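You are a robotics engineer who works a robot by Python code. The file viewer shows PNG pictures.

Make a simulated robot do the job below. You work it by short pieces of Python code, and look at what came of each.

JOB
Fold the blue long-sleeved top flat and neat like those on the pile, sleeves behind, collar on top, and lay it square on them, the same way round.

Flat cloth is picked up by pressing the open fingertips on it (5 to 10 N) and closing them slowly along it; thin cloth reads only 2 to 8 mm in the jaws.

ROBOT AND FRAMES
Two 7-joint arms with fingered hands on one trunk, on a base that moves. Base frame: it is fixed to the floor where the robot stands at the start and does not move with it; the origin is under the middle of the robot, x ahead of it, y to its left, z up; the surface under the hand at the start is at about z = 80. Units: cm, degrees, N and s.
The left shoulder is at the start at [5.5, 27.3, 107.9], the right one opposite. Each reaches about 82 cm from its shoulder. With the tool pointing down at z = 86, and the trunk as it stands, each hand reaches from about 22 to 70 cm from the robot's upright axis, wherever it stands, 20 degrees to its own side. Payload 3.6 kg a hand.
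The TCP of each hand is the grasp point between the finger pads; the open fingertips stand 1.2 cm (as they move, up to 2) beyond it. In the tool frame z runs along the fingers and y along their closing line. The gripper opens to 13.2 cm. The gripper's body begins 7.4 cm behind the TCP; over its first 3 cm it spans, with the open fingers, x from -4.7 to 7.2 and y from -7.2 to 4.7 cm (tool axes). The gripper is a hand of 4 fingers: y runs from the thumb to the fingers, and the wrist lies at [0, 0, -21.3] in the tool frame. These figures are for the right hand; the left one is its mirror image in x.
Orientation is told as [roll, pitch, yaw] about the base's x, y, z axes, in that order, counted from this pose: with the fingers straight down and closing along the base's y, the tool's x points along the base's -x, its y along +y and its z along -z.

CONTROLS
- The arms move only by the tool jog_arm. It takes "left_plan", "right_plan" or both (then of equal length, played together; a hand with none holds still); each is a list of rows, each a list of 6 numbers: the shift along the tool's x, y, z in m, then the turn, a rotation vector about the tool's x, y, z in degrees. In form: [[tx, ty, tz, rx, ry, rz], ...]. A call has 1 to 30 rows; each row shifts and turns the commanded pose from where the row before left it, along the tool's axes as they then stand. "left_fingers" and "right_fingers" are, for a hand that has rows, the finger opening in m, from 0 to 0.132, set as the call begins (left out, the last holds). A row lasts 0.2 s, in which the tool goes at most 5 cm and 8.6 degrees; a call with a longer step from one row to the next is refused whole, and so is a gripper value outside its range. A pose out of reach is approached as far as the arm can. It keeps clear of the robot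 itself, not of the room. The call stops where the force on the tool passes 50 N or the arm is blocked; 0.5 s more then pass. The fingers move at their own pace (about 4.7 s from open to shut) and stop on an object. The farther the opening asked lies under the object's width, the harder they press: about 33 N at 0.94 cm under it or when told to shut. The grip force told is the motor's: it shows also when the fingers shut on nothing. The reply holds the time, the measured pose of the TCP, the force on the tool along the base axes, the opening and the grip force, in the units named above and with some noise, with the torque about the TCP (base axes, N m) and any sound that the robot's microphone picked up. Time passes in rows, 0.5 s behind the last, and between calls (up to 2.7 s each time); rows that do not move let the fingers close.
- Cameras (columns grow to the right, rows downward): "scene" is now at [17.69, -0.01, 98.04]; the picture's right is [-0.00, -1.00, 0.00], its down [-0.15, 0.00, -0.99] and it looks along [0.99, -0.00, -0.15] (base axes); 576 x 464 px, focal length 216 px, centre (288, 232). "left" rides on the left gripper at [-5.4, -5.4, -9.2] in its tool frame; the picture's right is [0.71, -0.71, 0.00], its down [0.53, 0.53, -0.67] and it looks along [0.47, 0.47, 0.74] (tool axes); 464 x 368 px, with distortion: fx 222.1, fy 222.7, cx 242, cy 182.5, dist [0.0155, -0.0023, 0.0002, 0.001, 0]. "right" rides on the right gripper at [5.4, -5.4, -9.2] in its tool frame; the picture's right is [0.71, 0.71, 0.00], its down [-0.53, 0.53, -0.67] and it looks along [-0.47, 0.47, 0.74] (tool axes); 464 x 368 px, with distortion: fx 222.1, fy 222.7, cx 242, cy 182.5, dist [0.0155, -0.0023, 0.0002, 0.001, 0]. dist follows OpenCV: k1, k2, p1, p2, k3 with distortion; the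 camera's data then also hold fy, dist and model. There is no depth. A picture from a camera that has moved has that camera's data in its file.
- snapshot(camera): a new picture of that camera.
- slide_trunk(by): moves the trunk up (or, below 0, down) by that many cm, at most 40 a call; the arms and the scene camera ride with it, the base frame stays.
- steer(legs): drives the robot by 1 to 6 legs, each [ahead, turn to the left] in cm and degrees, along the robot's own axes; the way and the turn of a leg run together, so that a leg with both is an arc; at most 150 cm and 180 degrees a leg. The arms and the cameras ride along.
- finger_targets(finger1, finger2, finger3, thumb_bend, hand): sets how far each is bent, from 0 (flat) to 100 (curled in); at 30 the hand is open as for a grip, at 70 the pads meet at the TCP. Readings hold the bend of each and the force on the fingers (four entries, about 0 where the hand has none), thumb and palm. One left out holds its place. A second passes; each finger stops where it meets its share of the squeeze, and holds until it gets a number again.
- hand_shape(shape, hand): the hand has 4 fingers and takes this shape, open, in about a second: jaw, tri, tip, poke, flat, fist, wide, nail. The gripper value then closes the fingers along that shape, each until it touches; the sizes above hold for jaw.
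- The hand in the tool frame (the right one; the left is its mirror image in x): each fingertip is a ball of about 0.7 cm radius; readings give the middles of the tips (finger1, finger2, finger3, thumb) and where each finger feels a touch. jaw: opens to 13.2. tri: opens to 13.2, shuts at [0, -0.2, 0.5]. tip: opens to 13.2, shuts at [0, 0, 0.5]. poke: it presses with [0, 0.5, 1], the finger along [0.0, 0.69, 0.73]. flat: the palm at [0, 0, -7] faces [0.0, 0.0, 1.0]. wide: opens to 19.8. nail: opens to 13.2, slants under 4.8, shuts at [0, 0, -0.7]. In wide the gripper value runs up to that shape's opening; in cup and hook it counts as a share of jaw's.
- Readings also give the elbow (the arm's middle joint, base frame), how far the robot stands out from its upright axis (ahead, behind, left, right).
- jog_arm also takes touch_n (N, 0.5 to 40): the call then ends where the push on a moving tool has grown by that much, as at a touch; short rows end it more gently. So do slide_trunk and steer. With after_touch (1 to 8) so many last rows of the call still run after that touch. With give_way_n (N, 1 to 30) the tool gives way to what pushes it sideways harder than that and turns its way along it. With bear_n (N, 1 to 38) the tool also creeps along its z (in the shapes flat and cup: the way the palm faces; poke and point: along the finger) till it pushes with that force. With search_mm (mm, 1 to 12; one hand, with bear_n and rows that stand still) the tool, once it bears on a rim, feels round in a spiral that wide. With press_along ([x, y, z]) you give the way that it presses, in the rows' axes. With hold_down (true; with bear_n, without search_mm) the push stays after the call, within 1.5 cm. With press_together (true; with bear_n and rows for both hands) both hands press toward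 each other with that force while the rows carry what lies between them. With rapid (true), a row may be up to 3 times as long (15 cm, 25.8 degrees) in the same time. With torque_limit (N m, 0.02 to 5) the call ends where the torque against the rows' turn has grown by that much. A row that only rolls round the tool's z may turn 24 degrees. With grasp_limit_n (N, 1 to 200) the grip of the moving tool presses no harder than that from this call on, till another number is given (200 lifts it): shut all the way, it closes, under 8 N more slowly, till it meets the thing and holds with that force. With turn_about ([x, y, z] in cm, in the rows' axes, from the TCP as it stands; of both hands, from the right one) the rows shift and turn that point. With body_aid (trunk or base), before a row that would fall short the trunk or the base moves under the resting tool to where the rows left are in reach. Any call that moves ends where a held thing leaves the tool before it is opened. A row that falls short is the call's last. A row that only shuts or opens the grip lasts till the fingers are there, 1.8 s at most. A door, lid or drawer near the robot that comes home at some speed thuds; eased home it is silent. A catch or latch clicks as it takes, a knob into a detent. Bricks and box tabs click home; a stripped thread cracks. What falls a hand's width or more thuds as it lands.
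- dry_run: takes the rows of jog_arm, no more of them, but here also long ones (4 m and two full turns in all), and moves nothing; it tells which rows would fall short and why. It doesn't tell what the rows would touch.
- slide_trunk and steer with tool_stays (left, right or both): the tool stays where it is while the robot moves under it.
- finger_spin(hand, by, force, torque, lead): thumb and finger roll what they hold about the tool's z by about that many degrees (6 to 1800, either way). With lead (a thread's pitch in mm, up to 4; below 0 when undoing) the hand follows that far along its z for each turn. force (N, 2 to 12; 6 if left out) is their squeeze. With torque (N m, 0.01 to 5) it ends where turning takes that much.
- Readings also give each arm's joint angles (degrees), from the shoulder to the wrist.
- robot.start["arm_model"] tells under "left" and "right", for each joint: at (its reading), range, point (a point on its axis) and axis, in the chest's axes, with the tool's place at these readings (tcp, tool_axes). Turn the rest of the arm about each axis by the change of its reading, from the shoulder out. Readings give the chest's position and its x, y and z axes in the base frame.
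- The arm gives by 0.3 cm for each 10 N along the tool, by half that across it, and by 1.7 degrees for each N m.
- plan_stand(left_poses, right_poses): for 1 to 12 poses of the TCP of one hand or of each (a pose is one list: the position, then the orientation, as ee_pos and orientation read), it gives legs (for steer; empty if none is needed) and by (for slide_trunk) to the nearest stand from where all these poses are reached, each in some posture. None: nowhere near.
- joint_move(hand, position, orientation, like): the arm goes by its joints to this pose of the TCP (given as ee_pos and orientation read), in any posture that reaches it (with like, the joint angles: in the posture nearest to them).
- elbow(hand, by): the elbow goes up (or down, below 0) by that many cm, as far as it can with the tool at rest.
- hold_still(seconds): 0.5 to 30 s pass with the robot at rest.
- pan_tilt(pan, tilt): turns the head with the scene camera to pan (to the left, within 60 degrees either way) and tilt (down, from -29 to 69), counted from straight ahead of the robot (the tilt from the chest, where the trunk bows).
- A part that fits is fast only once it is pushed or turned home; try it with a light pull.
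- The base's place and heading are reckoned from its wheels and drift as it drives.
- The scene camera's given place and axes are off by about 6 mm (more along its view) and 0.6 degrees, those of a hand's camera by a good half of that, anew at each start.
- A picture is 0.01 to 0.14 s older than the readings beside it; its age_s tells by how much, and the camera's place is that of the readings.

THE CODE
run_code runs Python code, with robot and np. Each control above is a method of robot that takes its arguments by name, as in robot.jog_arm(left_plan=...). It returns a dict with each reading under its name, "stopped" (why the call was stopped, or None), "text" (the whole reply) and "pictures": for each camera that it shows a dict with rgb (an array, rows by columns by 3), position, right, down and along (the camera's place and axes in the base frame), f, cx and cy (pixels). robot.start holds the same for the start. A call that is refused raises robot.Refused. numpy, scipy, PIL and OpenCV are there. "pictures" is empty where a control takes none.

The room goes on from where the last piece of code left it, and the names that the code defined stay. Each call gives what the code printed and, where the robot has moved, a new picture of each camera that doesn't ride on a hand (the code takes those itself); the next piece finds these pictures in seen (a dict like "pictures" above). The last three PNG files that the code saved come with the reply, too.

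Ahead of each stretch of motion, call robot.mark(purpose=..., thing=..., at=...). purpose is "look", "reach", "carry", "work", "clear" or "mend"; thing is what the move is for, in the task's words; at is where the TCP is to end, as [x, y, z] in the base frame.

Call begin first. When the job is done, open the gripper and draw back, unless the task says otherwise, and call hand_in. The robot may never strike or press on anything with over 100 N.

Request:
begin()

```text
The code runs in /workdir/runs/start0.
t: 0.0
left_ee_pos: [47.72, 19.34, 109.51]
left_orientation: [0.3, 0.3, -0.4]
left_contact_force: [0.0, 0.0, 0.0]
left_torque: [0.0, 0.0, 0.0]
left_gripper_width: 13.2
left_gripper_force: 0.0
left_shape: jaw
left_bend: [30.0, 30.0, 30.0, 30.0]
left_finger forces: [0.0, 0.0, 0.1, 0.0, 0.0, 0.0]
left_fingertips: [[-7.33, 0.01, 0.46], [0.02, 7.34, 0.42], [7.32, 0.06, 0.51], [0.04, -7.36, 0.45]]
left_joint angles: [124.7, 56.8, -90.7, 83.0, -56.6, 98.2, -39.0]
left_elbow: [28.2, 39.89, 125.5]
right_ee_pos: [39.17, -15.26, 112.5]
right_orientation: [0.0, -0.2, -0.2]
right_contact_force: [0.0, 0.0, 0.0]
right_torque: [0.0, 0.0, 0.0]
right_gripper_width: 13.2
right_gripper_force: 0.1
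right_shape: jaw
right_bend: [30.0, 30.0, 30.0, 30.0]
right_finger forces: [0.1, 0.0, 0.0, 0.0, 0.1, 0.1]
right_fingertips: [[7.15, 0.09, 0.48], [0.0, 7.2, 0.55], [-7.17, -0.03, 0.55], [-0.02, -7.39, 0.47]]
right_joint angles: [146.1, 57.9, -107.5, 97.1, -40.6, 88.7, 147.5]
right_elbow: [21.84, -38.49, 132.29]
trunk travel left (down, up): [-32.7, 34.8]
robot x, y, heading: [0.26, -0.41, -0.2]
stands out: [56.0, 25.0, 47.0, 46.0]
chest position: [1.7, 0.0, 105.01]
chest axes: [[0.997, 0.0, -0.0772], [0.0, 1.0, 0.0], [0.0772, 0.0, 0.997]]
head pan, tilt: [0.0, 8.5]
at 0 s; pictures: scene
```

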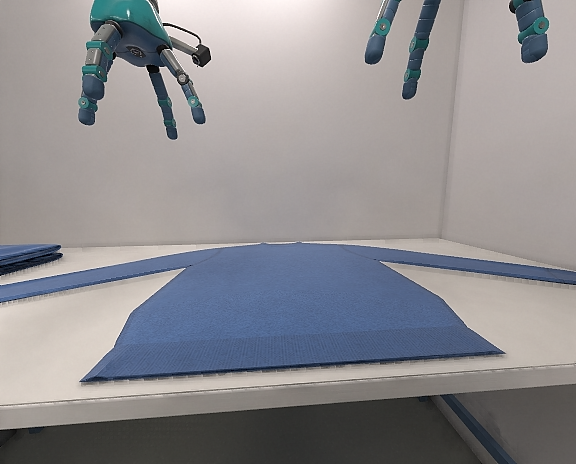

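```python
from PIL import Image
import json
print(robot.start.keys())
print({k:v for k,v in robot.start.items() if k not in('pictures','text')})
print([m for m in dir(robot) if not m.startswith('_')])
def save(p,name,scale=2):
    im=Image.fromarray(p['rgb']); im=im.resize((im.width*scale,im.height*scale),Image.LANCZOS); im.save(name)
for c in ['left','right']:
    r=robot.snapshot(camera=c)
    p=r['pictures'][c]
    print({k:v for k,v in p.items() if k!='rgb'})
    save(p,c+'.png')
```

```text
dict_keys(['stopped', 'text', 't', 'left_ee_pos', 'left_orientation', 'left_contact_force', 'left_torque', 'left_gripper_width', 'left_gripper_force', 'left_shape', 'left_bend', 'left_finger forces', 'left_fingertips', 'left_joint angles', 'left_elbow', 'right_ee_pos', 'right_orientation', 'right_contact_force', 'right_torque', 'right_gripper_width', 'right_gripper_force', 'right_shape', 'right_bend', 'right_finger forces', 'right_fingertips', 'right_joint angles', 'right_elbow', 'trunk travel left (down, up)', 'robot x, y, heading', 'stands out', 'chest position', 'chest axes', 'head pan, tilt', 'pictures', 'arm_model'])
{'stopped': None, 't': 0.0, 'left_ee_pos': [47.72, 19.34, 109.51], 'left_orientation': [0.3, 0.3, -0.4], 'left_contact_force': [0.0, 0.0, 0.0], 'left_torque': [0.0, 0.0, 0.0], 'left_gripper_width': 13.2, 'left_gripper_force': 0.0, 'left_shape': 'jaw', 'left_bend': [30.0, 30.0, 30.0, 30.0], 'left_finger forces': [0.0, 0.0, 0.1, 0.0, 0.0, 0.0], 'left_fingertips': [[-7.33, 0.01, 0.46], [0.02, 7.34, 0.42], [7.32, 0.06, 0.51], [0.04, -7.36, 0.45]], 'left_joint angles': [124.7, 56.8, -90.7, 83.0, -56.6, 98.2, -39.0], 'left_elbow': [28.2, 39.89, 125.5], 'right_ee_pos': [39.17, -15.26, 112.5], 'right_orientation': [0.0, -0.2, -0.2], 'right_contact_force': [0.0, 0.0, 0.0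], 'right_torque': [0.0, 0.0, 0.0], 'right_gripper_width': 13.2, 'right_gripper_force': 0.1, 'right_shape': 'jaw', 'right_bend': [30.0, 30.0, 30.0, 30.0], 'right_finger forces': [0.1, 0.0, 0.0, 0.0, 0.1, 0.1], 'right_fingertips': [[7.15, 0.09, 0.48], [0.0, 7.2, 0.55], [-7.17, -0.03, 0.55], [-0.02, -7.39, 0.47]], 'right_joint angles': [146.1, 57.9, -107.5, 97.1, -40.6, 88.7, 147.5], 'right_elbow': [21.84, -38.49, 132.29], 'trunk travel left (down, up)': [-32.7, 34.8], 'robot x, y, heading': [0.26, -0.41, -0.2], 'stands out': [56.0, 25.0, 47.0, 46.0], 'chest position': [1.7, 0.0, 105.01], 'chest axes': [[0.997, 0.0, -0.0772], [0.0, 1.0, 0.0], [0.0772, 0.0, 0.997]], 'head pan, tilt': [0.0, 8.5], 'arm_model': {'left': {'at': [124.67, 56.85, -90.68, 83.01, -56.62, 98.23, -38.95], 'range': [[-66.0, 170.0], [-23.0, 147.0], [-147.0, 147.0], [2.0, 144.0], [-164.0, 164.0], [-115.0, 115.0], [-172.0, 172.0]], 'point': [[1.89, 21.46, 0.14], [3.54, 27.33, 3.16], [9.47, 31.82, 8.85], [24.83, 39.86, 22.44], [32.05, 34.41, 25.85], [43.89, 19.23, 29.44], [44.28, 19.26, 23.96]], 'axis': [[0.0003, -0.9553, -0.2955], [-0.5695, -0.2431, 0.7852], [-0.6327, -0.4803, -0.6075], [0.5633, 0.253, -0.7866], [-0.6046, 0.7751, -0.1836], [0.7802, 0.6226, 0.0595], [-0.0722, -0.0047, 0.9974]], 'slides': [False, False, False, False, False, False, False], 'tcp': [45.42, 19.33, 8.21], 'tool_axes': [[-0.9974, 0.0077, -0.0722], [0.0074, 1.0, 0.0053], [0.0722, 0.0047, -0.9974]]}, 'right': {'at': [146.06, 57.93, -107.47, 97.07, -40.57, 88.69, 147.51], 'range': [[-66.0, 170.0], [-23.0, 147.0], [-147.0, 147.0], [2.0, 144.0], [-164.0, 164.0], [-115.0, 115.0], [-172.0, 172.0]], 'point': [[1.89, -21.46, 0.14], [3.01, -27.17, 3.66], [6.96, -31.27, 11.09], [17.93, -38.52, 28.78], [24.34, -31.74, 31.32], [34.91, -15.26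, 31.74], [35.37, -15.26, 26.26]], 'axis': [[-0.0003, -0.9553, 0.2955], [0.8301, -0.165, -0.5326], [0.4223, -0.4377, 0.7938], [-0.6826, 0.4227, 0.5962], [0.5399, 0.8414, 0.0216], [-0.8388, 0.54, -0.0691], [0.0821, 0.0001, -0.9966]], 'slides': [False, False, False, False, False, False, False], 'tcp': [36.66, -15.26, 10.52], 'tool_axes': [[-0.9966, 0.0034, -0.0821], [0.0034, 1.0, 0.0004], [0.0821, 0.0001, -0.9966]]}}}
['Refused', 'start']
{'position': array([ 53.12,  13.76, 118.63]), 'right': array([-0.7134, -0.7008,  0.0018]), 'down': array([-0.5171,  0.5281,  0.6736]), 'along': array([-0.473 ,  0.4796, -0.7391]), 'f': 222.1, 'cx': 242.0, 'cy': 182.5, 'fy': 222.7, 'dist': array([ 0.0155, -0.0023,  0.0002,  0.001 ,  0.    ]), 'model': 'radial', 'age_s': 0.039}
{'position': array([ 33.8 , -20.63, 121.7 ]), 'right': array([-0.7039,  0.7103, -0.0031]), 'down': array([0.5259, 0.5242, 0.6699]), 'along': array([ 0.4774,  0.4699, -0.7425]), 'f': 222.1, 'cx': 242.0, 'cy': 182.5, 'fy': 222.7, 'dist': array([ 0.0155, -0.0023,  0.0002,  0.001 ,  0.    ]), 'model': 'radial', 'age_s': 0.04}
at 0 s; pictures: left.png, right.png
```

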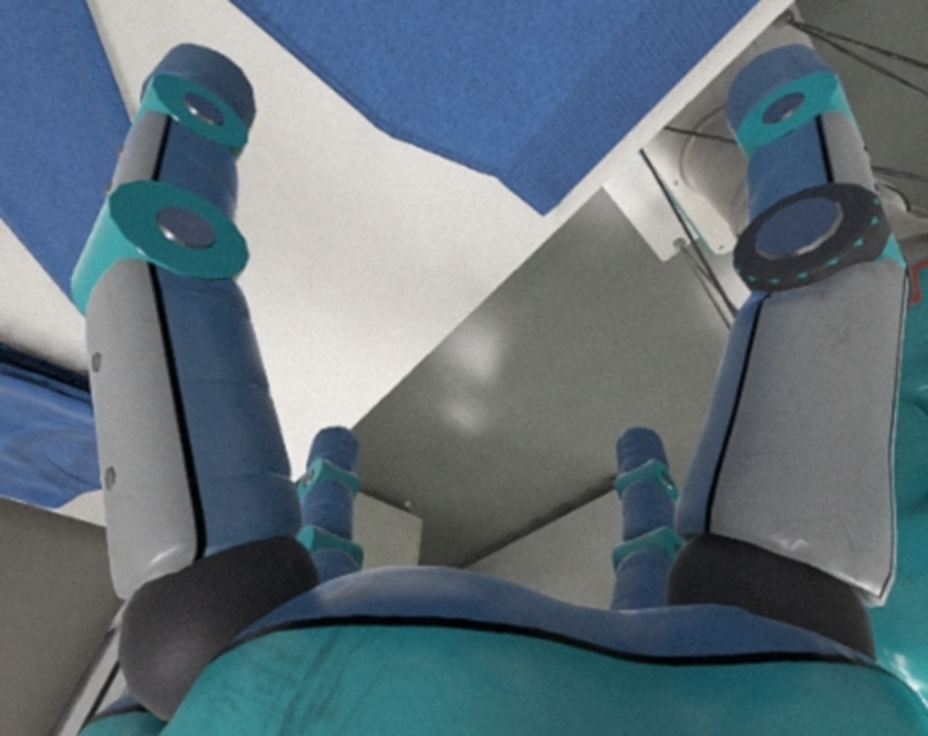

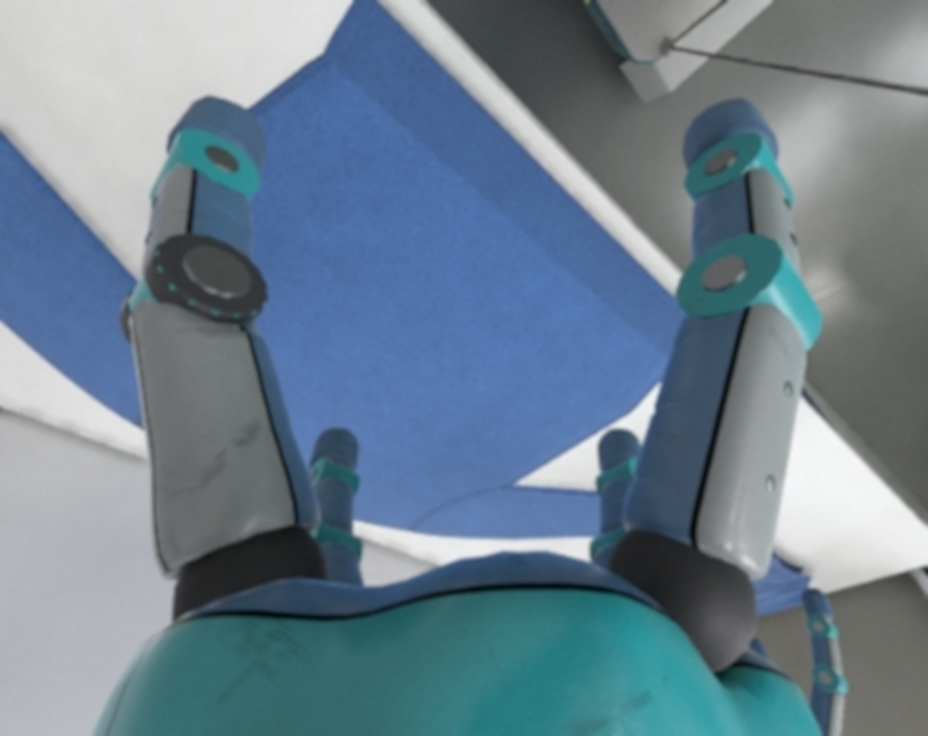

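```python
robot.mark(purpose="look", thing="blue long-sleeved top and the pile", at=[47.7,19.3,139.5])
r=robot.slide_trunk(by=30)
print(r['text'])
r=robot.pan_tilt(pan=0,tilt=42)
print(r['text'])
pics={}
p=robot.snapshot(camera='scene')['pictures']['scene']; pics['A']=p
print({k:v for k,v in p.items() if k!='rgb'})
save(p,'s.png')
```

```text
t: 4.2
left_ee_pos: [47.83, 19.37, 139.41]
left_orientation: [0.3, 0.3, -0.4]
left_contact_force: [-0.2, -0.4, -0.1]
left_torque: [0.07, -0.02, -0.01]
left_gripper_width: 13.2
left_gripper_force: 0.0
left_shape: jaw
left_bend: [30.0, 30.0, 30.0, 30.0]
left_finger forces: [0.0, 0.0, 0.0, 0.0, 0.1, 0.1]
left_fingertips: [[-7.33, 0.01, 0.46], [0.02, 7.34, 0.42], [7.32, 0.06, 0.51], [0.04, -7.36, 0.45]]
left_joint angles: [105.5, 51.0, -66.7, 78.1, -70.5, 110.3, -35.7]
left_elbow: [30.11, 39.5, 150.09]
right_ee_pos: [39.21, -15.29, 142.45]
right_orientation: [0.0, -0.2, -0.4]
right_contact_force: [-0.2, -0.1, 0.0]
right_torque: [0.01, -0.04, 0.0]
right_gripper_width: 13.2
right_gripper_force: 0.1
right_shape: jaw
right_bend: [30.0, 30.0, 30.0, 30.0]
right_finger forces: [0.0, 0.0, 0.0, 0.1, 0.0, 0.0]
right_fingertips: [[7.15, 0.09, 0.48], [0.0, 7.2, 0.55], [-7.17, -0.03, 0.55], [-0.02, -7.39, 0.47]]
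right_joint angles: [127.9, 56.9, -89.2, 93.7, -49.4, 96.6, 153.1]
right_elbow: [23.99, -39.51, 158.71]
trunk travel left (down, up): [-62.7, 4.8]
robot x, y, heading: [0.26, -0.41, -0.2]
stands out: [56.0, 25.0, 46.0, 46.0]
chest position: [0.14, 0.01, 135.03]
chest axes: [[1.0, 0.0, -0.0017], [0.0, 1.0, 0.0], [0.0017, 0.0, 1.0]]
head pan, tilt: [0.0, 8.5]
t: 5.6
left_ee_pos: [47.76, 19.4, 139.5]
left_orientation: [0.3, 0.3, -0.4]
left_contact_force: [0.0, 0.0, 0.0]
left_torque: [0.0, 0.01, 0.0]
left_gripper_width: 13.2
left_gripper_force: 0.0
left_shape: jaw
left_bend: [30.0, 30.0, 30.0, 30.0]
left_finger forces: [0.0, 0.1, 0.0, 0.1, 0.0, 0.0]
left_fingertips: [[-7.33, 0.01, 0.46], [0.02, 7.34, 0.42], [7.32, 0.06, 0.51], [0.04, -7.36, 0.45]]
left_joint angles: [105.6, 51.1, -66.7, 78.1, -70.4, 110.4, -35.7]
left_elbow: [30.0, 39.5, 150.21]
right_ee_pos: [39.19, -15.26, 142.5]
right_orientation: [0.0, -0.2, -0.4]
right_contact_force: [-0.3, -0.1, 0.0]
right_torque: [0.02, -0.04, 0.0]
right_gripper_width: 13.2
right_gripper_force: 0.0
right_shape: jaw
right_bend: [30.0, 30.0, 30.0, 30.0]
right_finger forces: [0.0, 0.0, 0.0, 0.0, 0.0, 0.1]
right_fingertips: [[7.15, 0.09, 0.48], [0.0, 7.2, 0.55], [-7.17, -0.03, 0.55], [-0.02, -7.39, 0.47]]
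right_joint angles: [128.0, 56.8, -89.3, 93.6, -49.4, 96.6, 153.0]
right_elbow: [23.99, -39.51, 158.71]
trunk travel left (down, up): [-62.7, 4.8]
robot x, y, heading: [0.26, -0.41, -0.2]
stands out: [56.0, 25.0, 46.0, 46.0]
chest position: [0.13, 0.01, 135.04]
chest axes: [[1.0, 0.0, -0.0016], [0.0, 1.0, 0.0], [0.0016, 0.0, 1.0]]
head pan, tilt: [0.0, 42.0]
{'position': array([ 1.6410e+01, -1.0000e-02,  1.2295e+02]), 'right': array([-8.e-04, -1.e+00,  0.e+00]), 'down': array([-6.703e-01,  5.000e-04, -7.421e-01]), 'along': array([ 7.421e-01, -6.000e-04, -6.703e-01]), 'f': 216.3, 'cx': 288.0, 'cy': 232.0, 'age_s': 0.034}
at 6 s; pictures: scene, s.png
```

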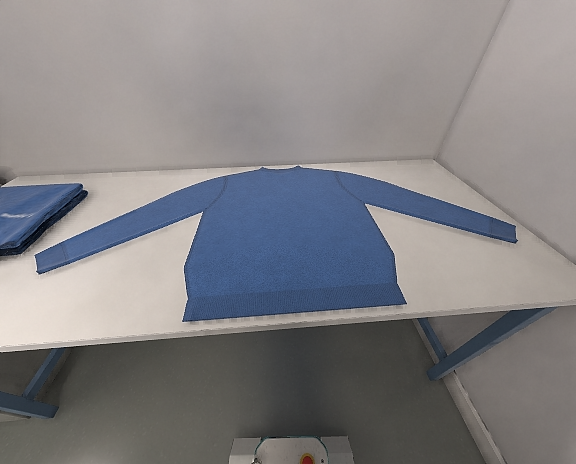

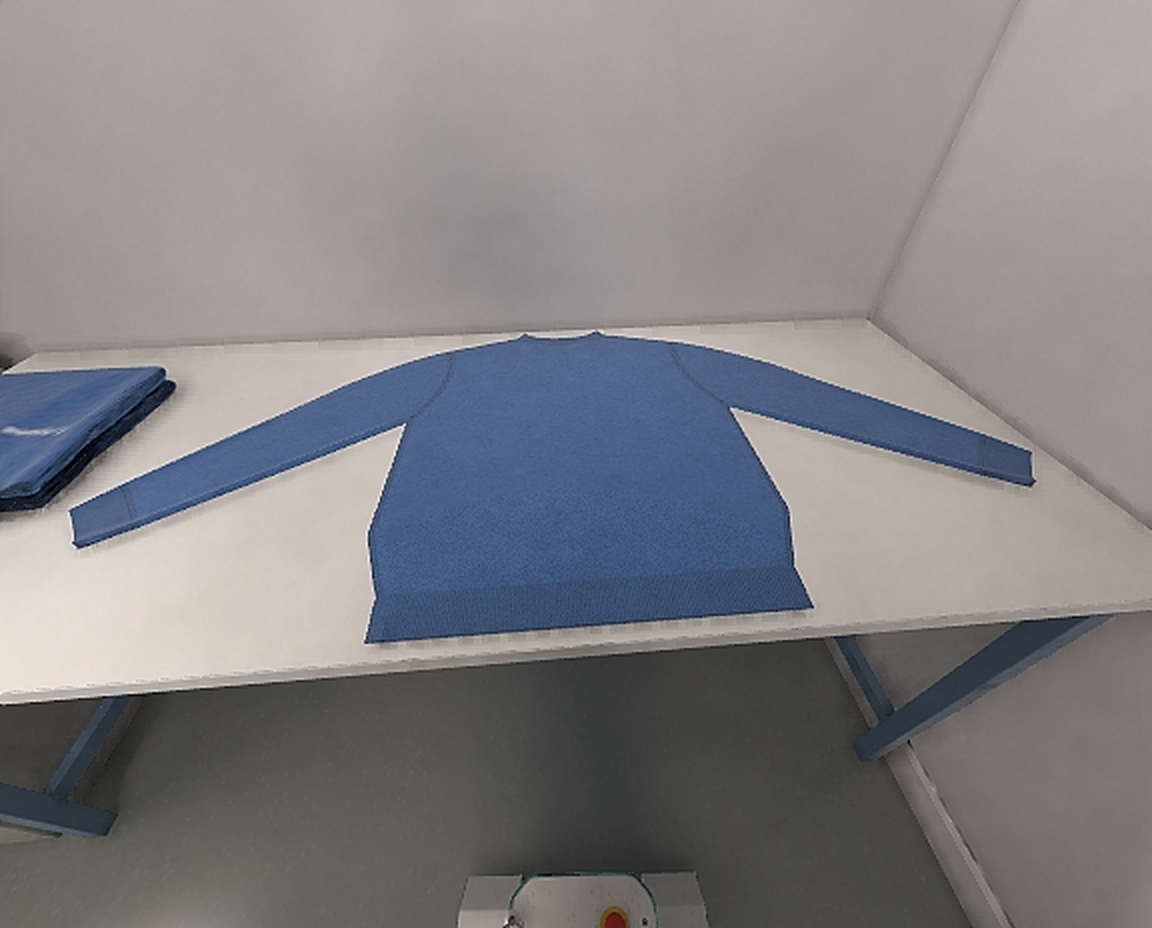

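```python
robot.mark(purpose="look", thing="the pile", at=[47.7,19.3,139.5])
r=robot.pan_tilt(pan=52,tilt=32)
p=robot.snapshot(camera='scene')['pictures']['scene']; pics['B']=p
print({k:v for k,v in p.items() if k!='rgb'})
import cv2
def proj(p,P):
    P=np.asarray(P,float); d=P-np.array(p['position'])
    x=d@np.array(p['right']); y=d@np.array(p['down']); z=d@np.array(p['along'])
    xn=x/z; yn=y/z
    if 'dist' in p:
        k1,k2,p1,p2,k3=p['dist']; r2=xn*xn+yn*yn
        f=1+k1*r2+k2*r2*r2+k3*r2**3
        xn,yn=xn*f+2*p1*xn*yn+p2*(r2+2*xn*xn), yn*f+p1*(r2+2*yn*yn)+2*p2*xn*yn
    u=p['cx']+p['f']*xn; v=p['cy']+p.get('fy',p['f'])*yn
    u=np.where(z>0,u,-1e4); v=np.where(z>0,v,-1e4)
    return np.stack([u,v],-1)
def ray(p,u,v):
    if 'dist' in p:
        K=np.array([[p['f'],0,p['cx']],[0,p['fy'],p['cy']],[0,0,1]])
        xn,yn=cv2.undistortPoints(np.array([[[u,v]]],float),K,np.array(p['dist']))[0,0]
    else:
        xn=(u-p['cx'])/p['f']; yn=(v-p['cy'])/p['f']
    d=np.array(p['along'])+xn*np.array(p['right'])+yn*np.array(p['down'])
    return d/np.linalg.norm(d)
def bp(p,u,v,z=80):
    d=ray(p,u,v); o=np.array(p['position']); return o+d*(z-o[2])/d[2]
def ortho(p,name,xr=(25,115),yr=(-90,120),z=80,s=6,grid=10,pts=None):
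    xs=np.arange(xr[1],xr[0],-1/s); ys=np.arange(yr[1],yr[0],-1/s)
    X,Y=np.meshgrid(xs,ys,indexing='ij')
    uv=proj(p,np.stack([X,Y,np.full_like(X,z)],-1)).astype(np.float32)
    im=cv2.remap(np.ascontiguousarray(p['rgb']),uv[...,0]-0.5,uv[...,1]-0.5,cv2.INTER_CUBIC)
    if grid:
        ov=im.copy()
        for x in range(int(np.ceil(xr[0]/grid))*grid,int(xr[1]),grid):
            v=int(round((xr[1]-x)*s)); cv2.line(ov,(0,v),(im.shape[1],v),(255,255,0),1)
        for y in range(int(np.ceil(yr[0]/grid))*grid,int(yr[1]),grid):
            u=int(round((yr[1]-y)*s)); cv2.line(ov,(u,0),(u,im.shape[0]),(255,255,0),1)
        im=cv2.addWeighted(ov,0.3,im,0.7,0)
        for x in range(int(np.ceil(xr[0]/grid))*grid,int(xr[1]),grid):
            v=int(round((xr[1]-x)*s)); cv2.putText(im,str(x),(2,v-2),0,0.45,(255,0,0),1)
        for y in range(int(np.ceil(yr[0]/grid))*grid,int(yr[1]),grid):
            u=int(round((yr[1]-y)*s)); cv2.putText(im,str(y),(u+2,12),0,0.45,(255,0,0),1)
    if pts is not None:
        for q in pts:
            cv2.circle(im,(int(round((yr[1]-q[1])*s)),int(round((xr[1]-q[0])*s))),3,(255,0,0),-1)
    if name: Image.fromarray(im).save(name)
    return im
def crop(p,name,box,scale=5):
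    im=Image.fromarray(p['rgb']).crop(box); im=im.resize((im.width*scale,im.height*scale),Image.BICUBIC); im.save(name)
save(p,'s.png')
ortho(pics['A'],'oa.png')
ortho(pics['B'],'ob.png',xr=(25,115),yr=(20,140),s=8)
```

```text
{'position': array([ 13.45,   7.44, 124.55]), 'right': array([ 7.871e-01, -6.168e-01, -7.000e-04]), 'down': array([-0.3279, -0.4175, -0.8474]), 'along': array([ 0.5224,  0.6673, -0.5309]), 'f': 216.3, 'cx': 288.0, 'cy': 232.0, 'age_s': 0.018}
at 7 s; pictures: scene, s.png, oa.png, ob.png
```

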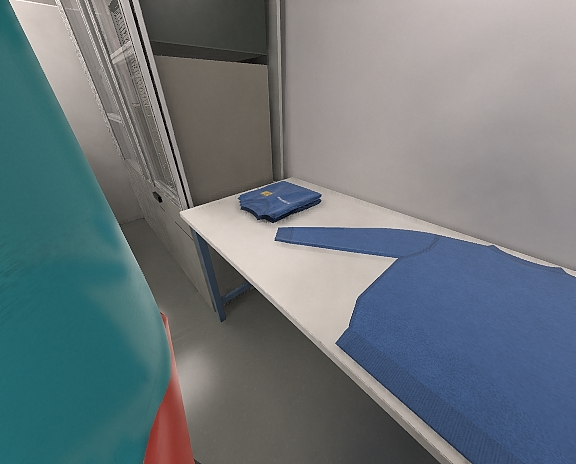

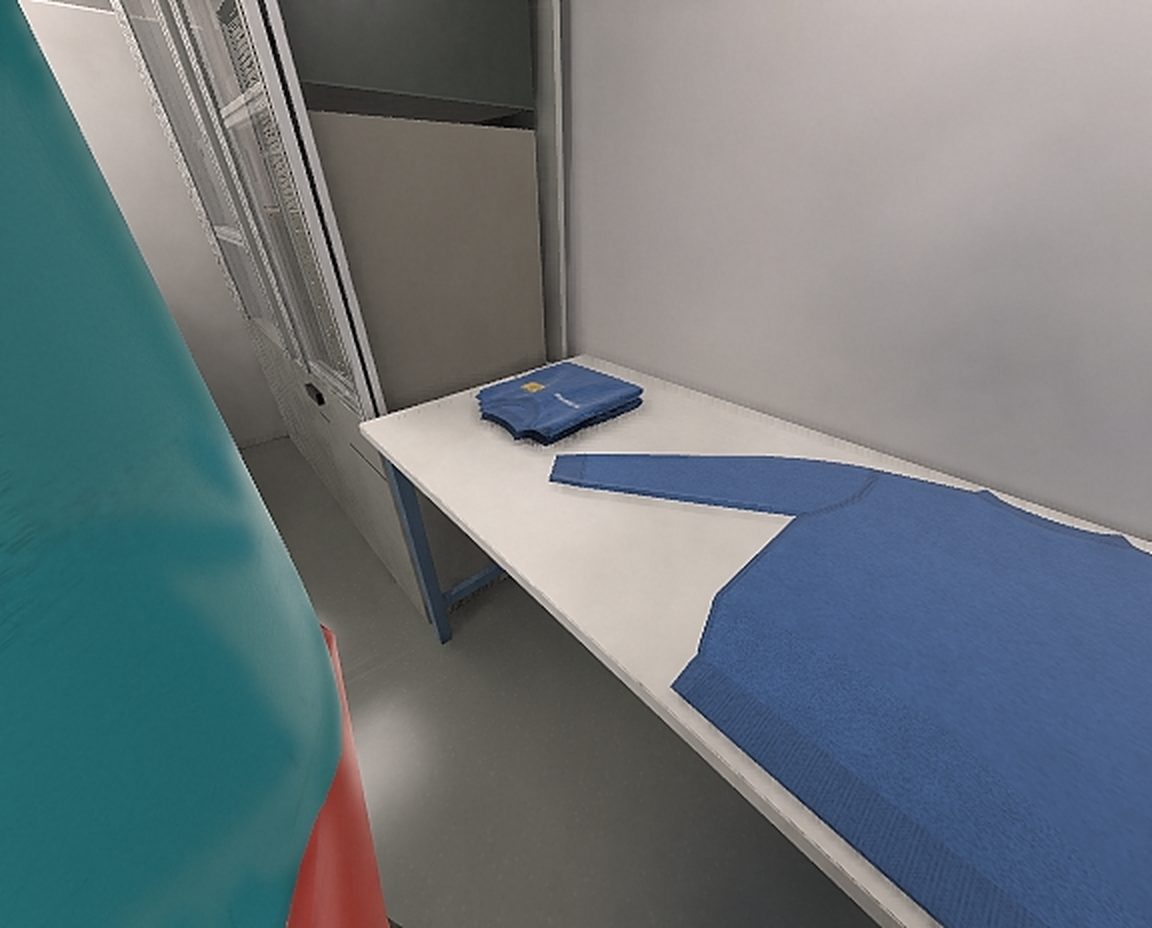

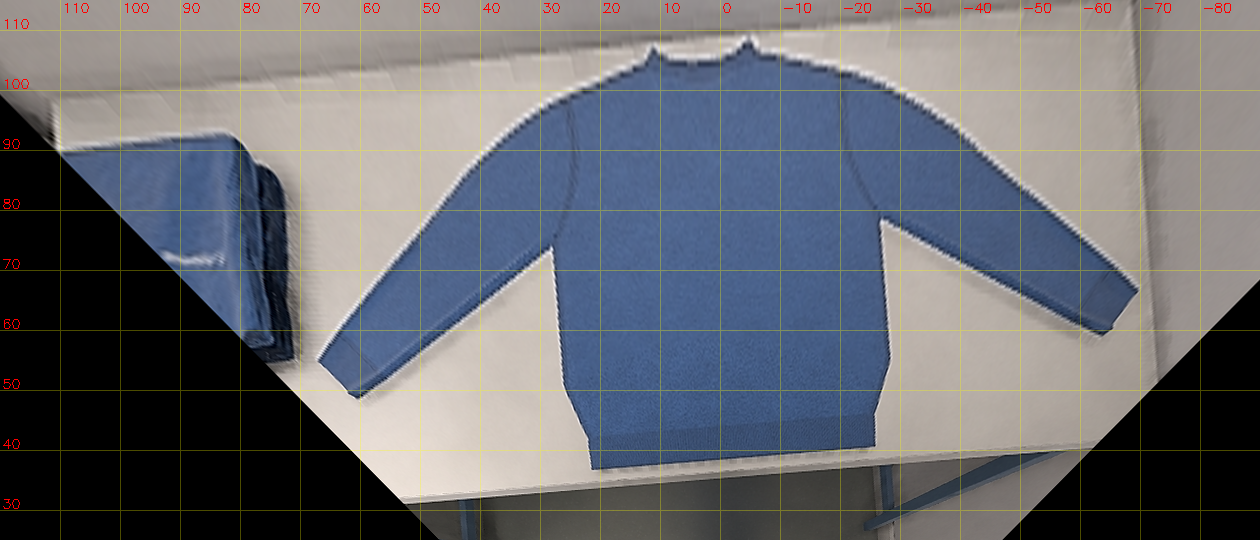

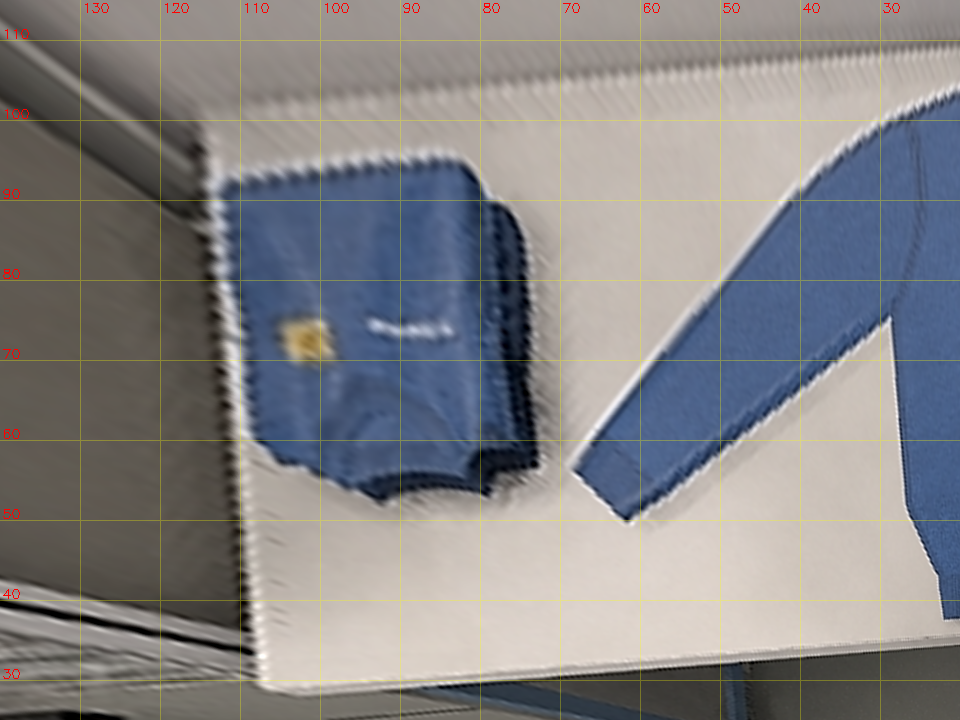

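```python
def avg_snap(cam,n=8):
    ps=[robot.snapshot(camera=cam)['pictures'][cam] for i in range(n)]
    p=dict(ps[-1]); p['rgb']=np.mean([q['rgb'].astype(float) for q in ps],0).round().astype(np.uint8); return p
pics['B']=avg_snap('scene')
crop(pics['B'],'c1.png',(225,165,335,235),10)
crop(pics['A'],'c2.png',(0,165,110,285),9)
crop(pics['A'],'c3.png',(170,150,420,330),5)
```

```text
at 7 s; pictures: c1.png, c2.png, c3.png
```

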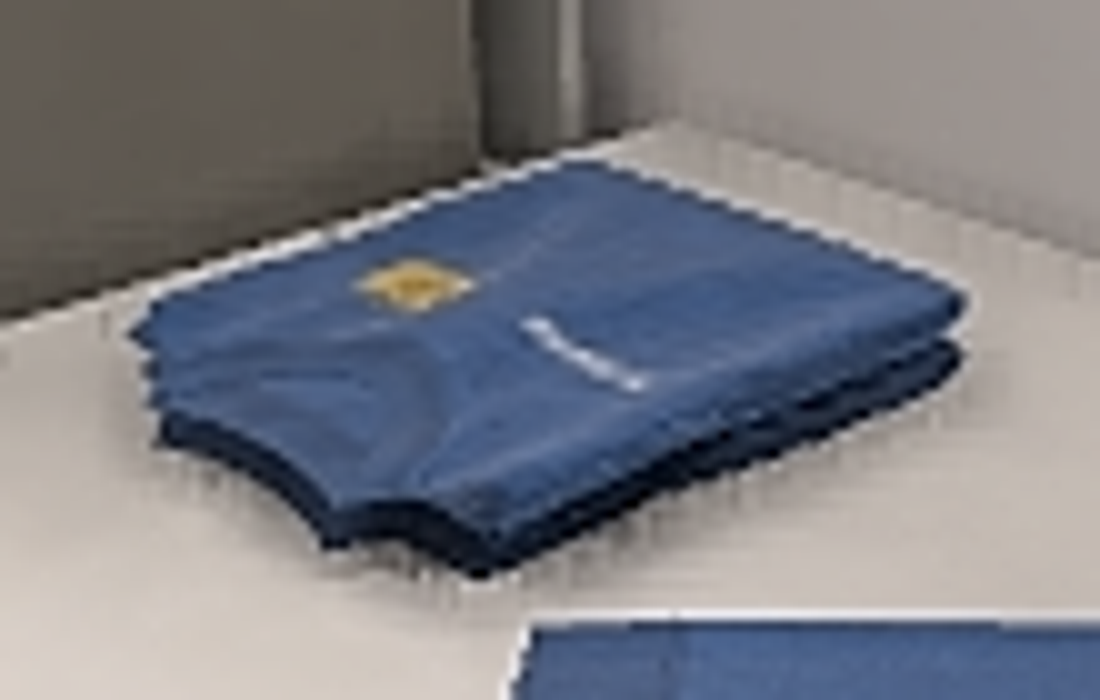

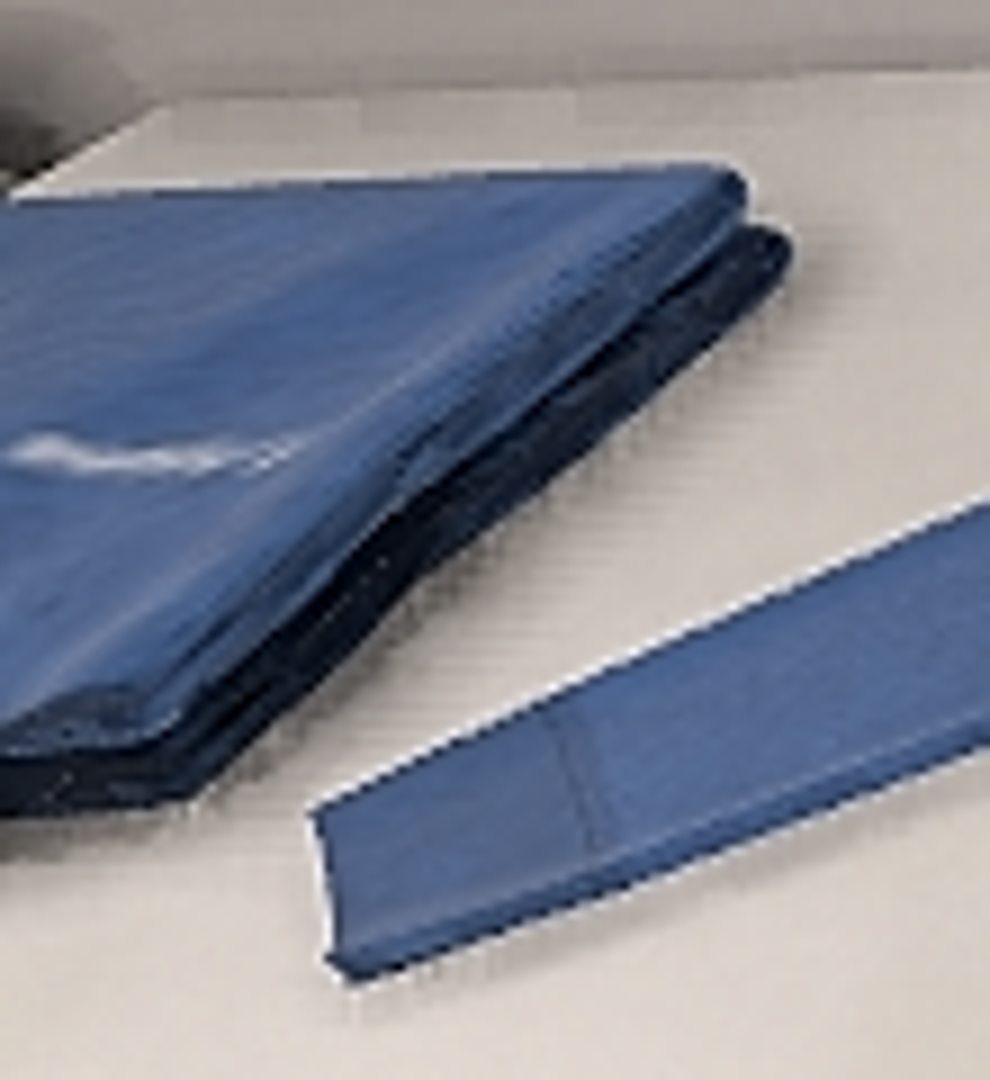

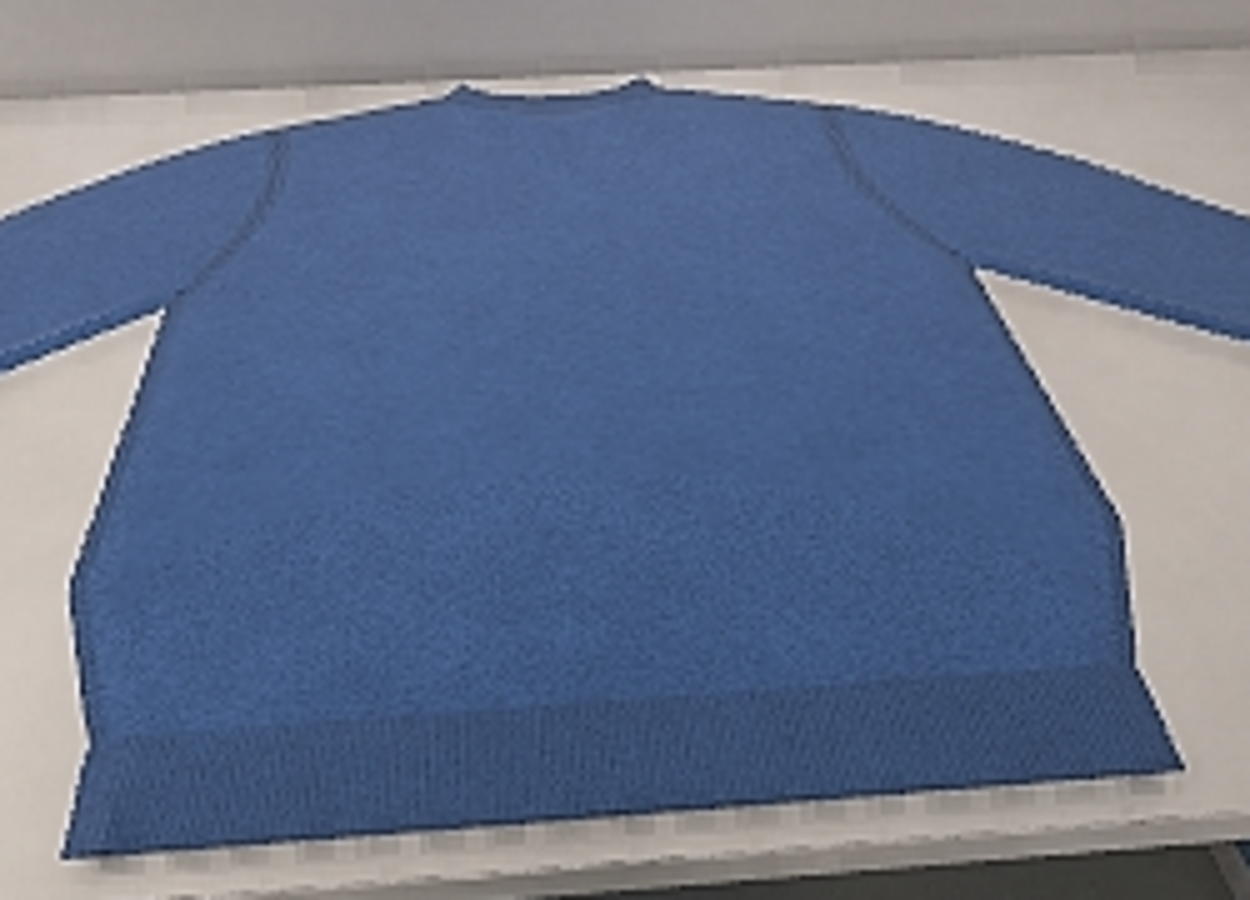

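```python
for c in ['left','right']:
    p=avg_snap(c,4); pics['H'+c]=p
    save(p,c+'.png')
for x in [70,80,85,90,95,100,105]:
    try:
        r=robot.plan_stand(left_poses=[[x,13,81,0,0,0]],right_poses=[[x+1.5,-8,81,0,0,0]])
        print(x,r['text'] if isinstance(r,dict) else r)
    except Exception as e: print(x,e)
```

```text
70 legs: [[22.5, 0.0]]
by: -30.0
80 legs: [[0.0, -14.0], [30.92, 0.0], [0.0, 29.0]]
by: -30.0
85 legs: [[0.0, -26.6], [33.54, 0.0], [0.0, 41.6]]
by: -30.0
90 legs: None
by: None
95 legs: None
by: None
100 legs: None
by: None
105 legs: None
by: None
at 7 s; pictures: scene, left.png, right.png
```

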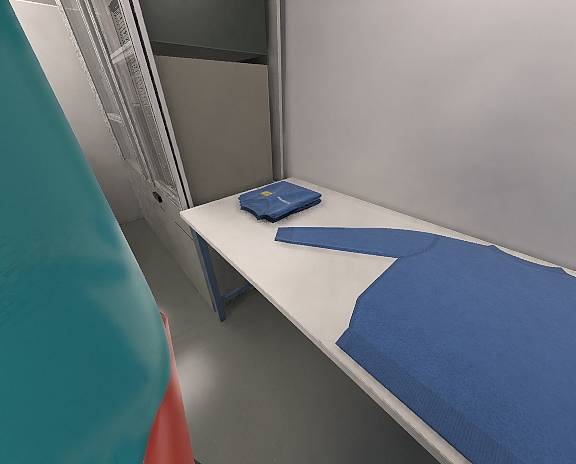

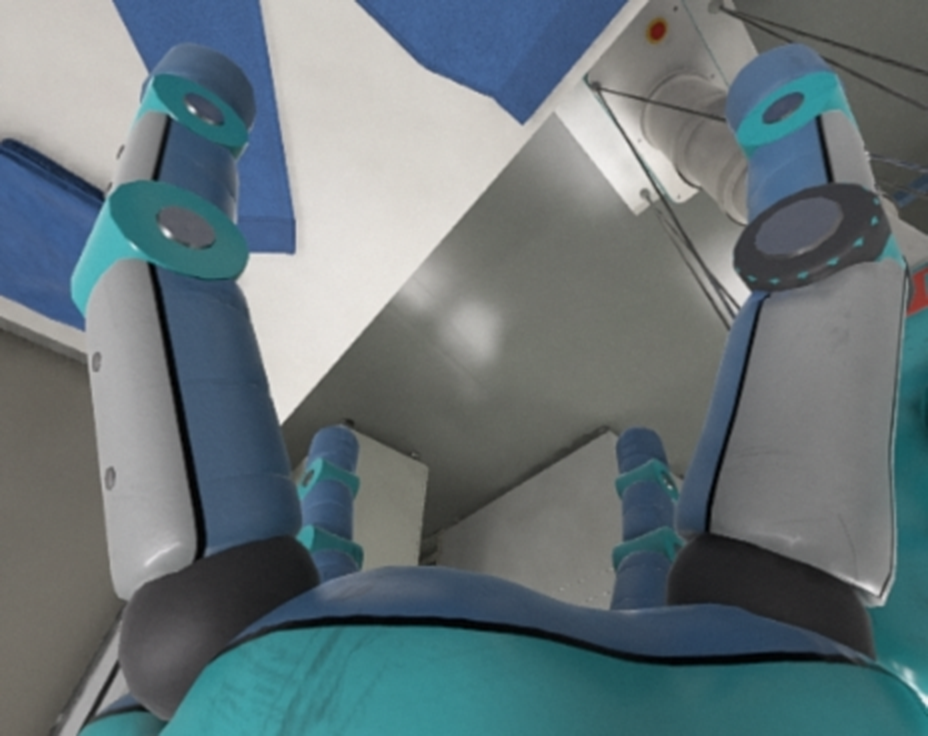

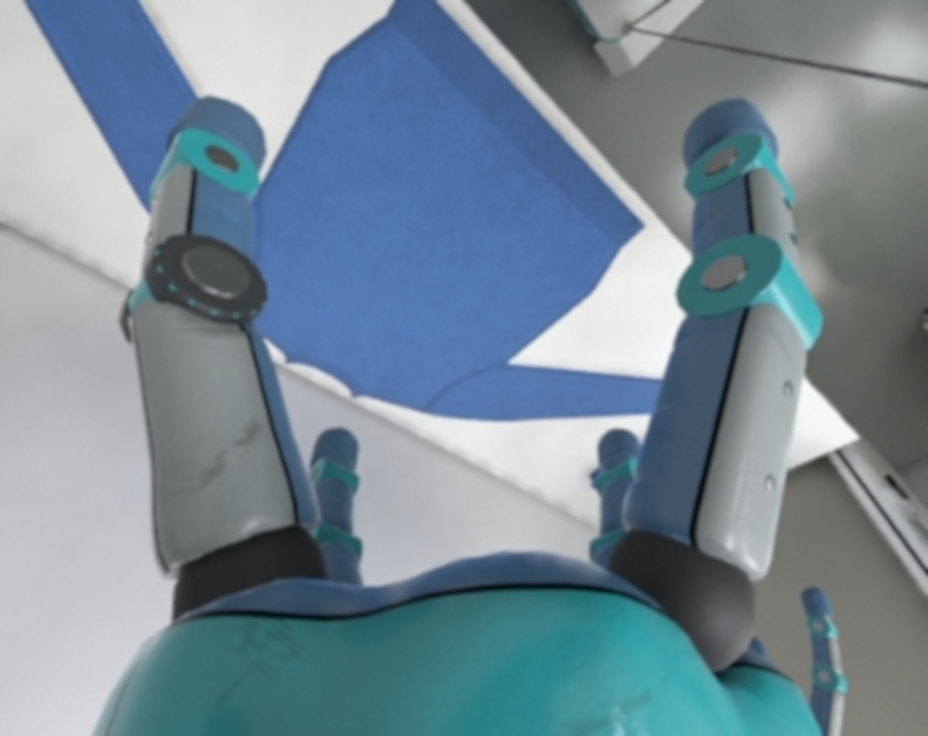

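```python
robot.mark(purpose="look", thing="table edge and room to stand at the top", at=[47.7,19.3,139.5])
r=robot.pan_tilt(pan=0,tilt=69)
p=avg_snap('scene'); pics['C']=p
print({k:v for k,v in p.items() if k!='rgb'})
save(p,'s.png')
ortho(p,'oc.png',xr=(-10,115),yr=(-80,80),s=7)
```

```text
{'position': array([ 1.3410e+01, -1.0000e-02,  1.1948e+02]), 'right': array([-0.0012, -1.    ,  0.    ]), 'down': array([-0.9329,  0.0012, -0.36  ]), 'along': array([ 3.600e-01, -4.000e-04, -9.329e-01]), 'f': 216.3, 'cx': 288.0, 'cy': 232.0, 'age_s': 0.036}
at 9 s; pictures: scene, s.png, oc.png
```

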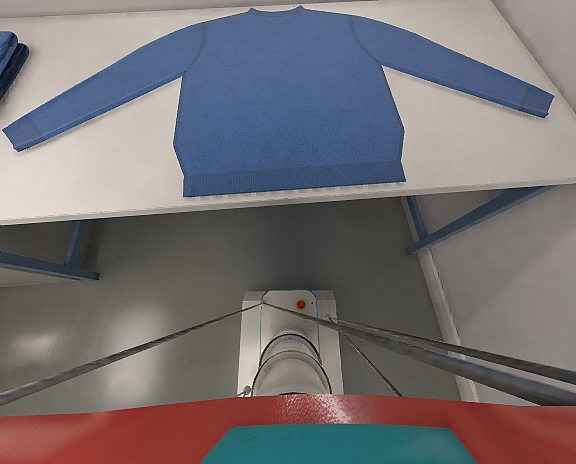

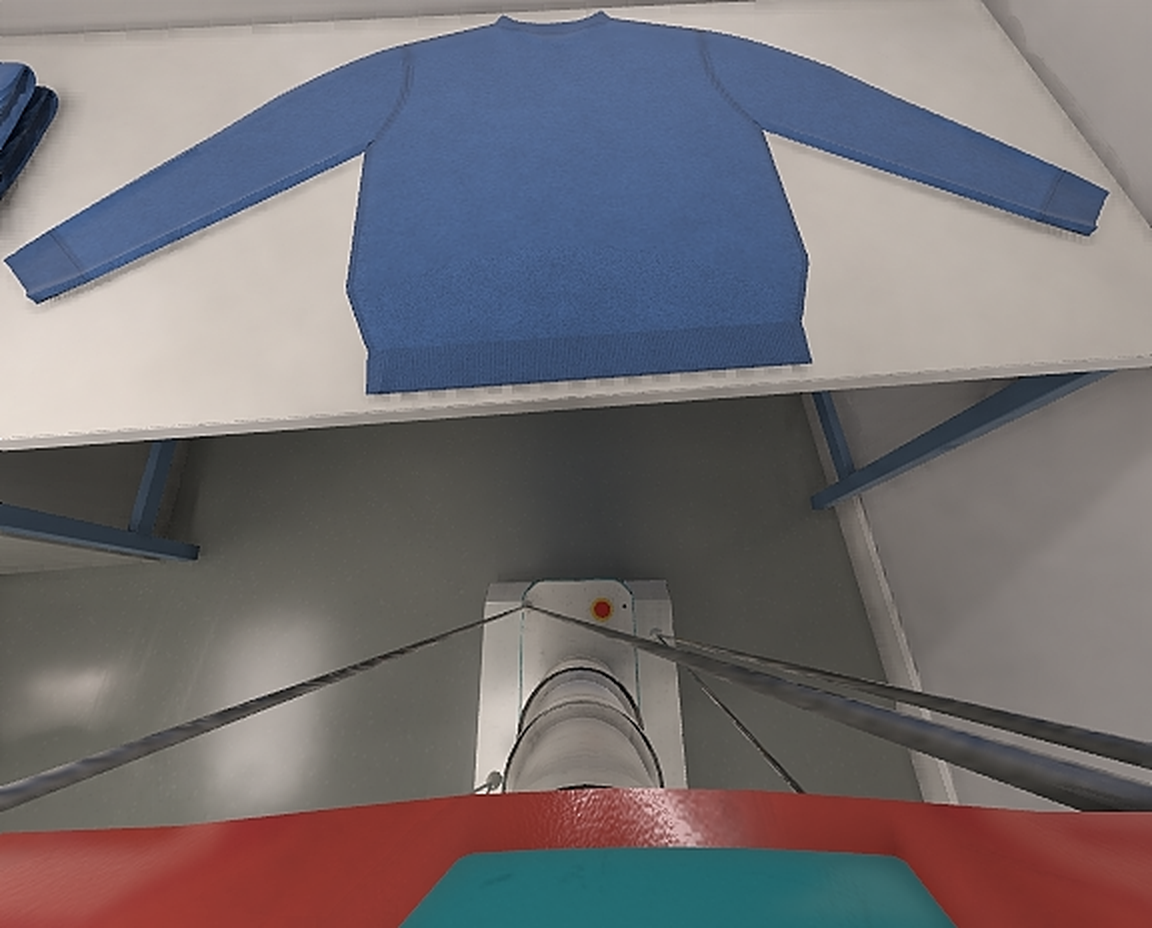

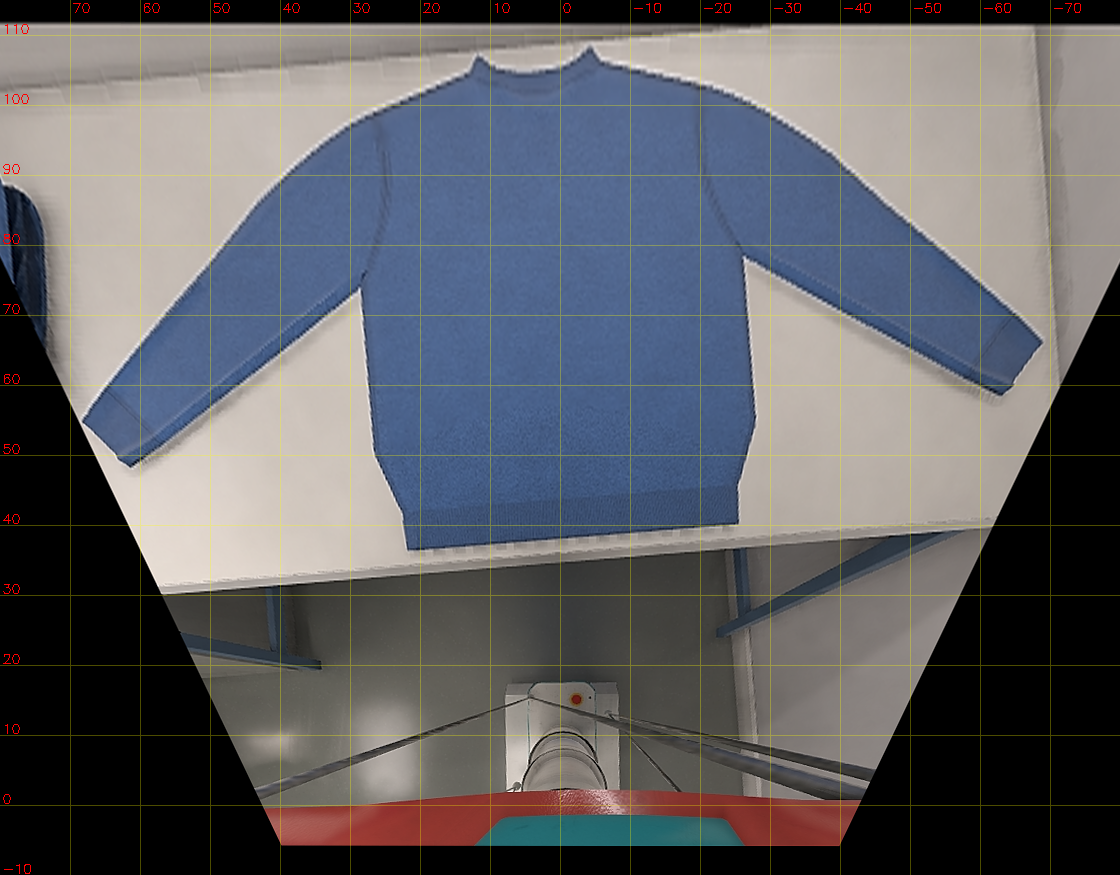

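```python
from scipy.spatial.transform import Rotation as Rot
from scipy.optimize import least_squares
from scipy.spatial import cKDTree
from scipy import ndimage as ndi
pics['S0']=robot.start['pictures']['scene']
def blueness(p):
    a=p['rgb'].astype(float); return (a[...,2]-a[...,0])/(a.sum(-1)/3+10)
def contour(p,seed,th=0.28,up=4):
    b=cv2.resize(blueness(p).astype(np.float32),None,fx=up,fy=up,interpolation=cv2.INTER_LINEAR)
    m=b>th; lab,n=ndi.label(m); m=ndi.binary_fill_holes(lab==lab[int(seed[1]*up),int(seed[0]*up)])
    cs,_=cv2.findContours(m.astype(np.uint8),cv2.RETR_EXTERNAL,cv2.CHAIN_APPROX_NONE)
    c=max(cs,key=len)[:,0,:].astype(float); c=(c+0.5)/up
    H,W=p['rgb'].shape[:2]
    return c[(c[:,0]>2)&(c[:,0]<W-2)&(c[:,1]>2)&(c[:,1]<H-2)]
def fixcam(p,e):
    q=dict(p); M=np.stack([p['right'],p['down'],p['along']],1)
    M2=M@Rot.from_rotvec(np.radians(e[:3])).as_matrix()
    q['position']=np.array(p['position'])+M@np.array(e[3:6]); q['right'],q['down'],q['along']=M2.T
    return q
def bpn(p,uv,z):
    uv=np.asarray(uv,float)
    if 'dist' in p:
        K=np.array([[p['f'],0,p['cx']],[0,p['fy'],p['cy']],[0,0,1]])
        n=cv2.undistortPoints(uv.reshape(-1,1,2),K,np.array(p['dist']))[:,0]
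    else: n=(uv-[p['cx'],p['cy']])/p['f']
    d=np.array(p['along'])+n[:,:1]*np.array(p['right'])+n[:,1:]*np.array(p['down'])
    o=np.array(p['position']); return o+d*((z-o[2])/d[:,2:])
C={k:contour(pics[k],s) for k,s in dict(S0=(288,300),A=(288,250),B=(480,330),C=(288,120)).items()}
def res(x):
    e=x[:6]; h=x[6]
    W=bpn(fixcam(pics['C'],e),C['C'],h)
    out=[]
    for k in ['S0','A','B']:
        uv=proj(fixcam(pics[k],e),W); t=cKDTree(uv)
        d,_=t.query(C[k][::8]); out.append(d*0.5)
    out.append(np.array(e)/0.6*3)
    return np.concatenate(out)
s=least_squares(res,[0,0,0,0,0,0,80.5],loss='soft_l1',f_scale=0.5,diff_step=None,x_scale=1,jac='3-point')
print(s.x.round(2),np.median(res(s.x))*2)
ecam=s.x[:6]
for h in [79,80,81,82,83]:
    s2=least_squares(lambda e:res(np.r_[e,h]),ecam,loss='soft_l1',f_scale=0.5); print(h,s2.x.round(2),round(s2.cost,1))
import matplotlib
```

```text
[-0.29  0.16  0.73 -0.31 -0.73 -0.5  80.14] 0.29804947639651946
79 [-0.2   0.45  0.63 -0.3  -0.19 -0.88] 193.7
80 [-0.27  0.19  0.72 -0.3  -0.66 -0.54] 57.0
81 [-0.3  -0.03  0.79 -0.34 -1.12 -0.21] 149.5
82 [-0.22 -0.39  0.94 -0.13 -1.59  0.16] 389.6
83 [-0.1  -0.78  1.12  0.11 -2.04  0.55] 681.7
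Traceback (most recent call last):
  File "code7", line 44, in <module>
    import matplotlib
ModuleNotFoundError: No module named 'matplotlib'
at 9 s; pictures: none, as the robot has not moved
```

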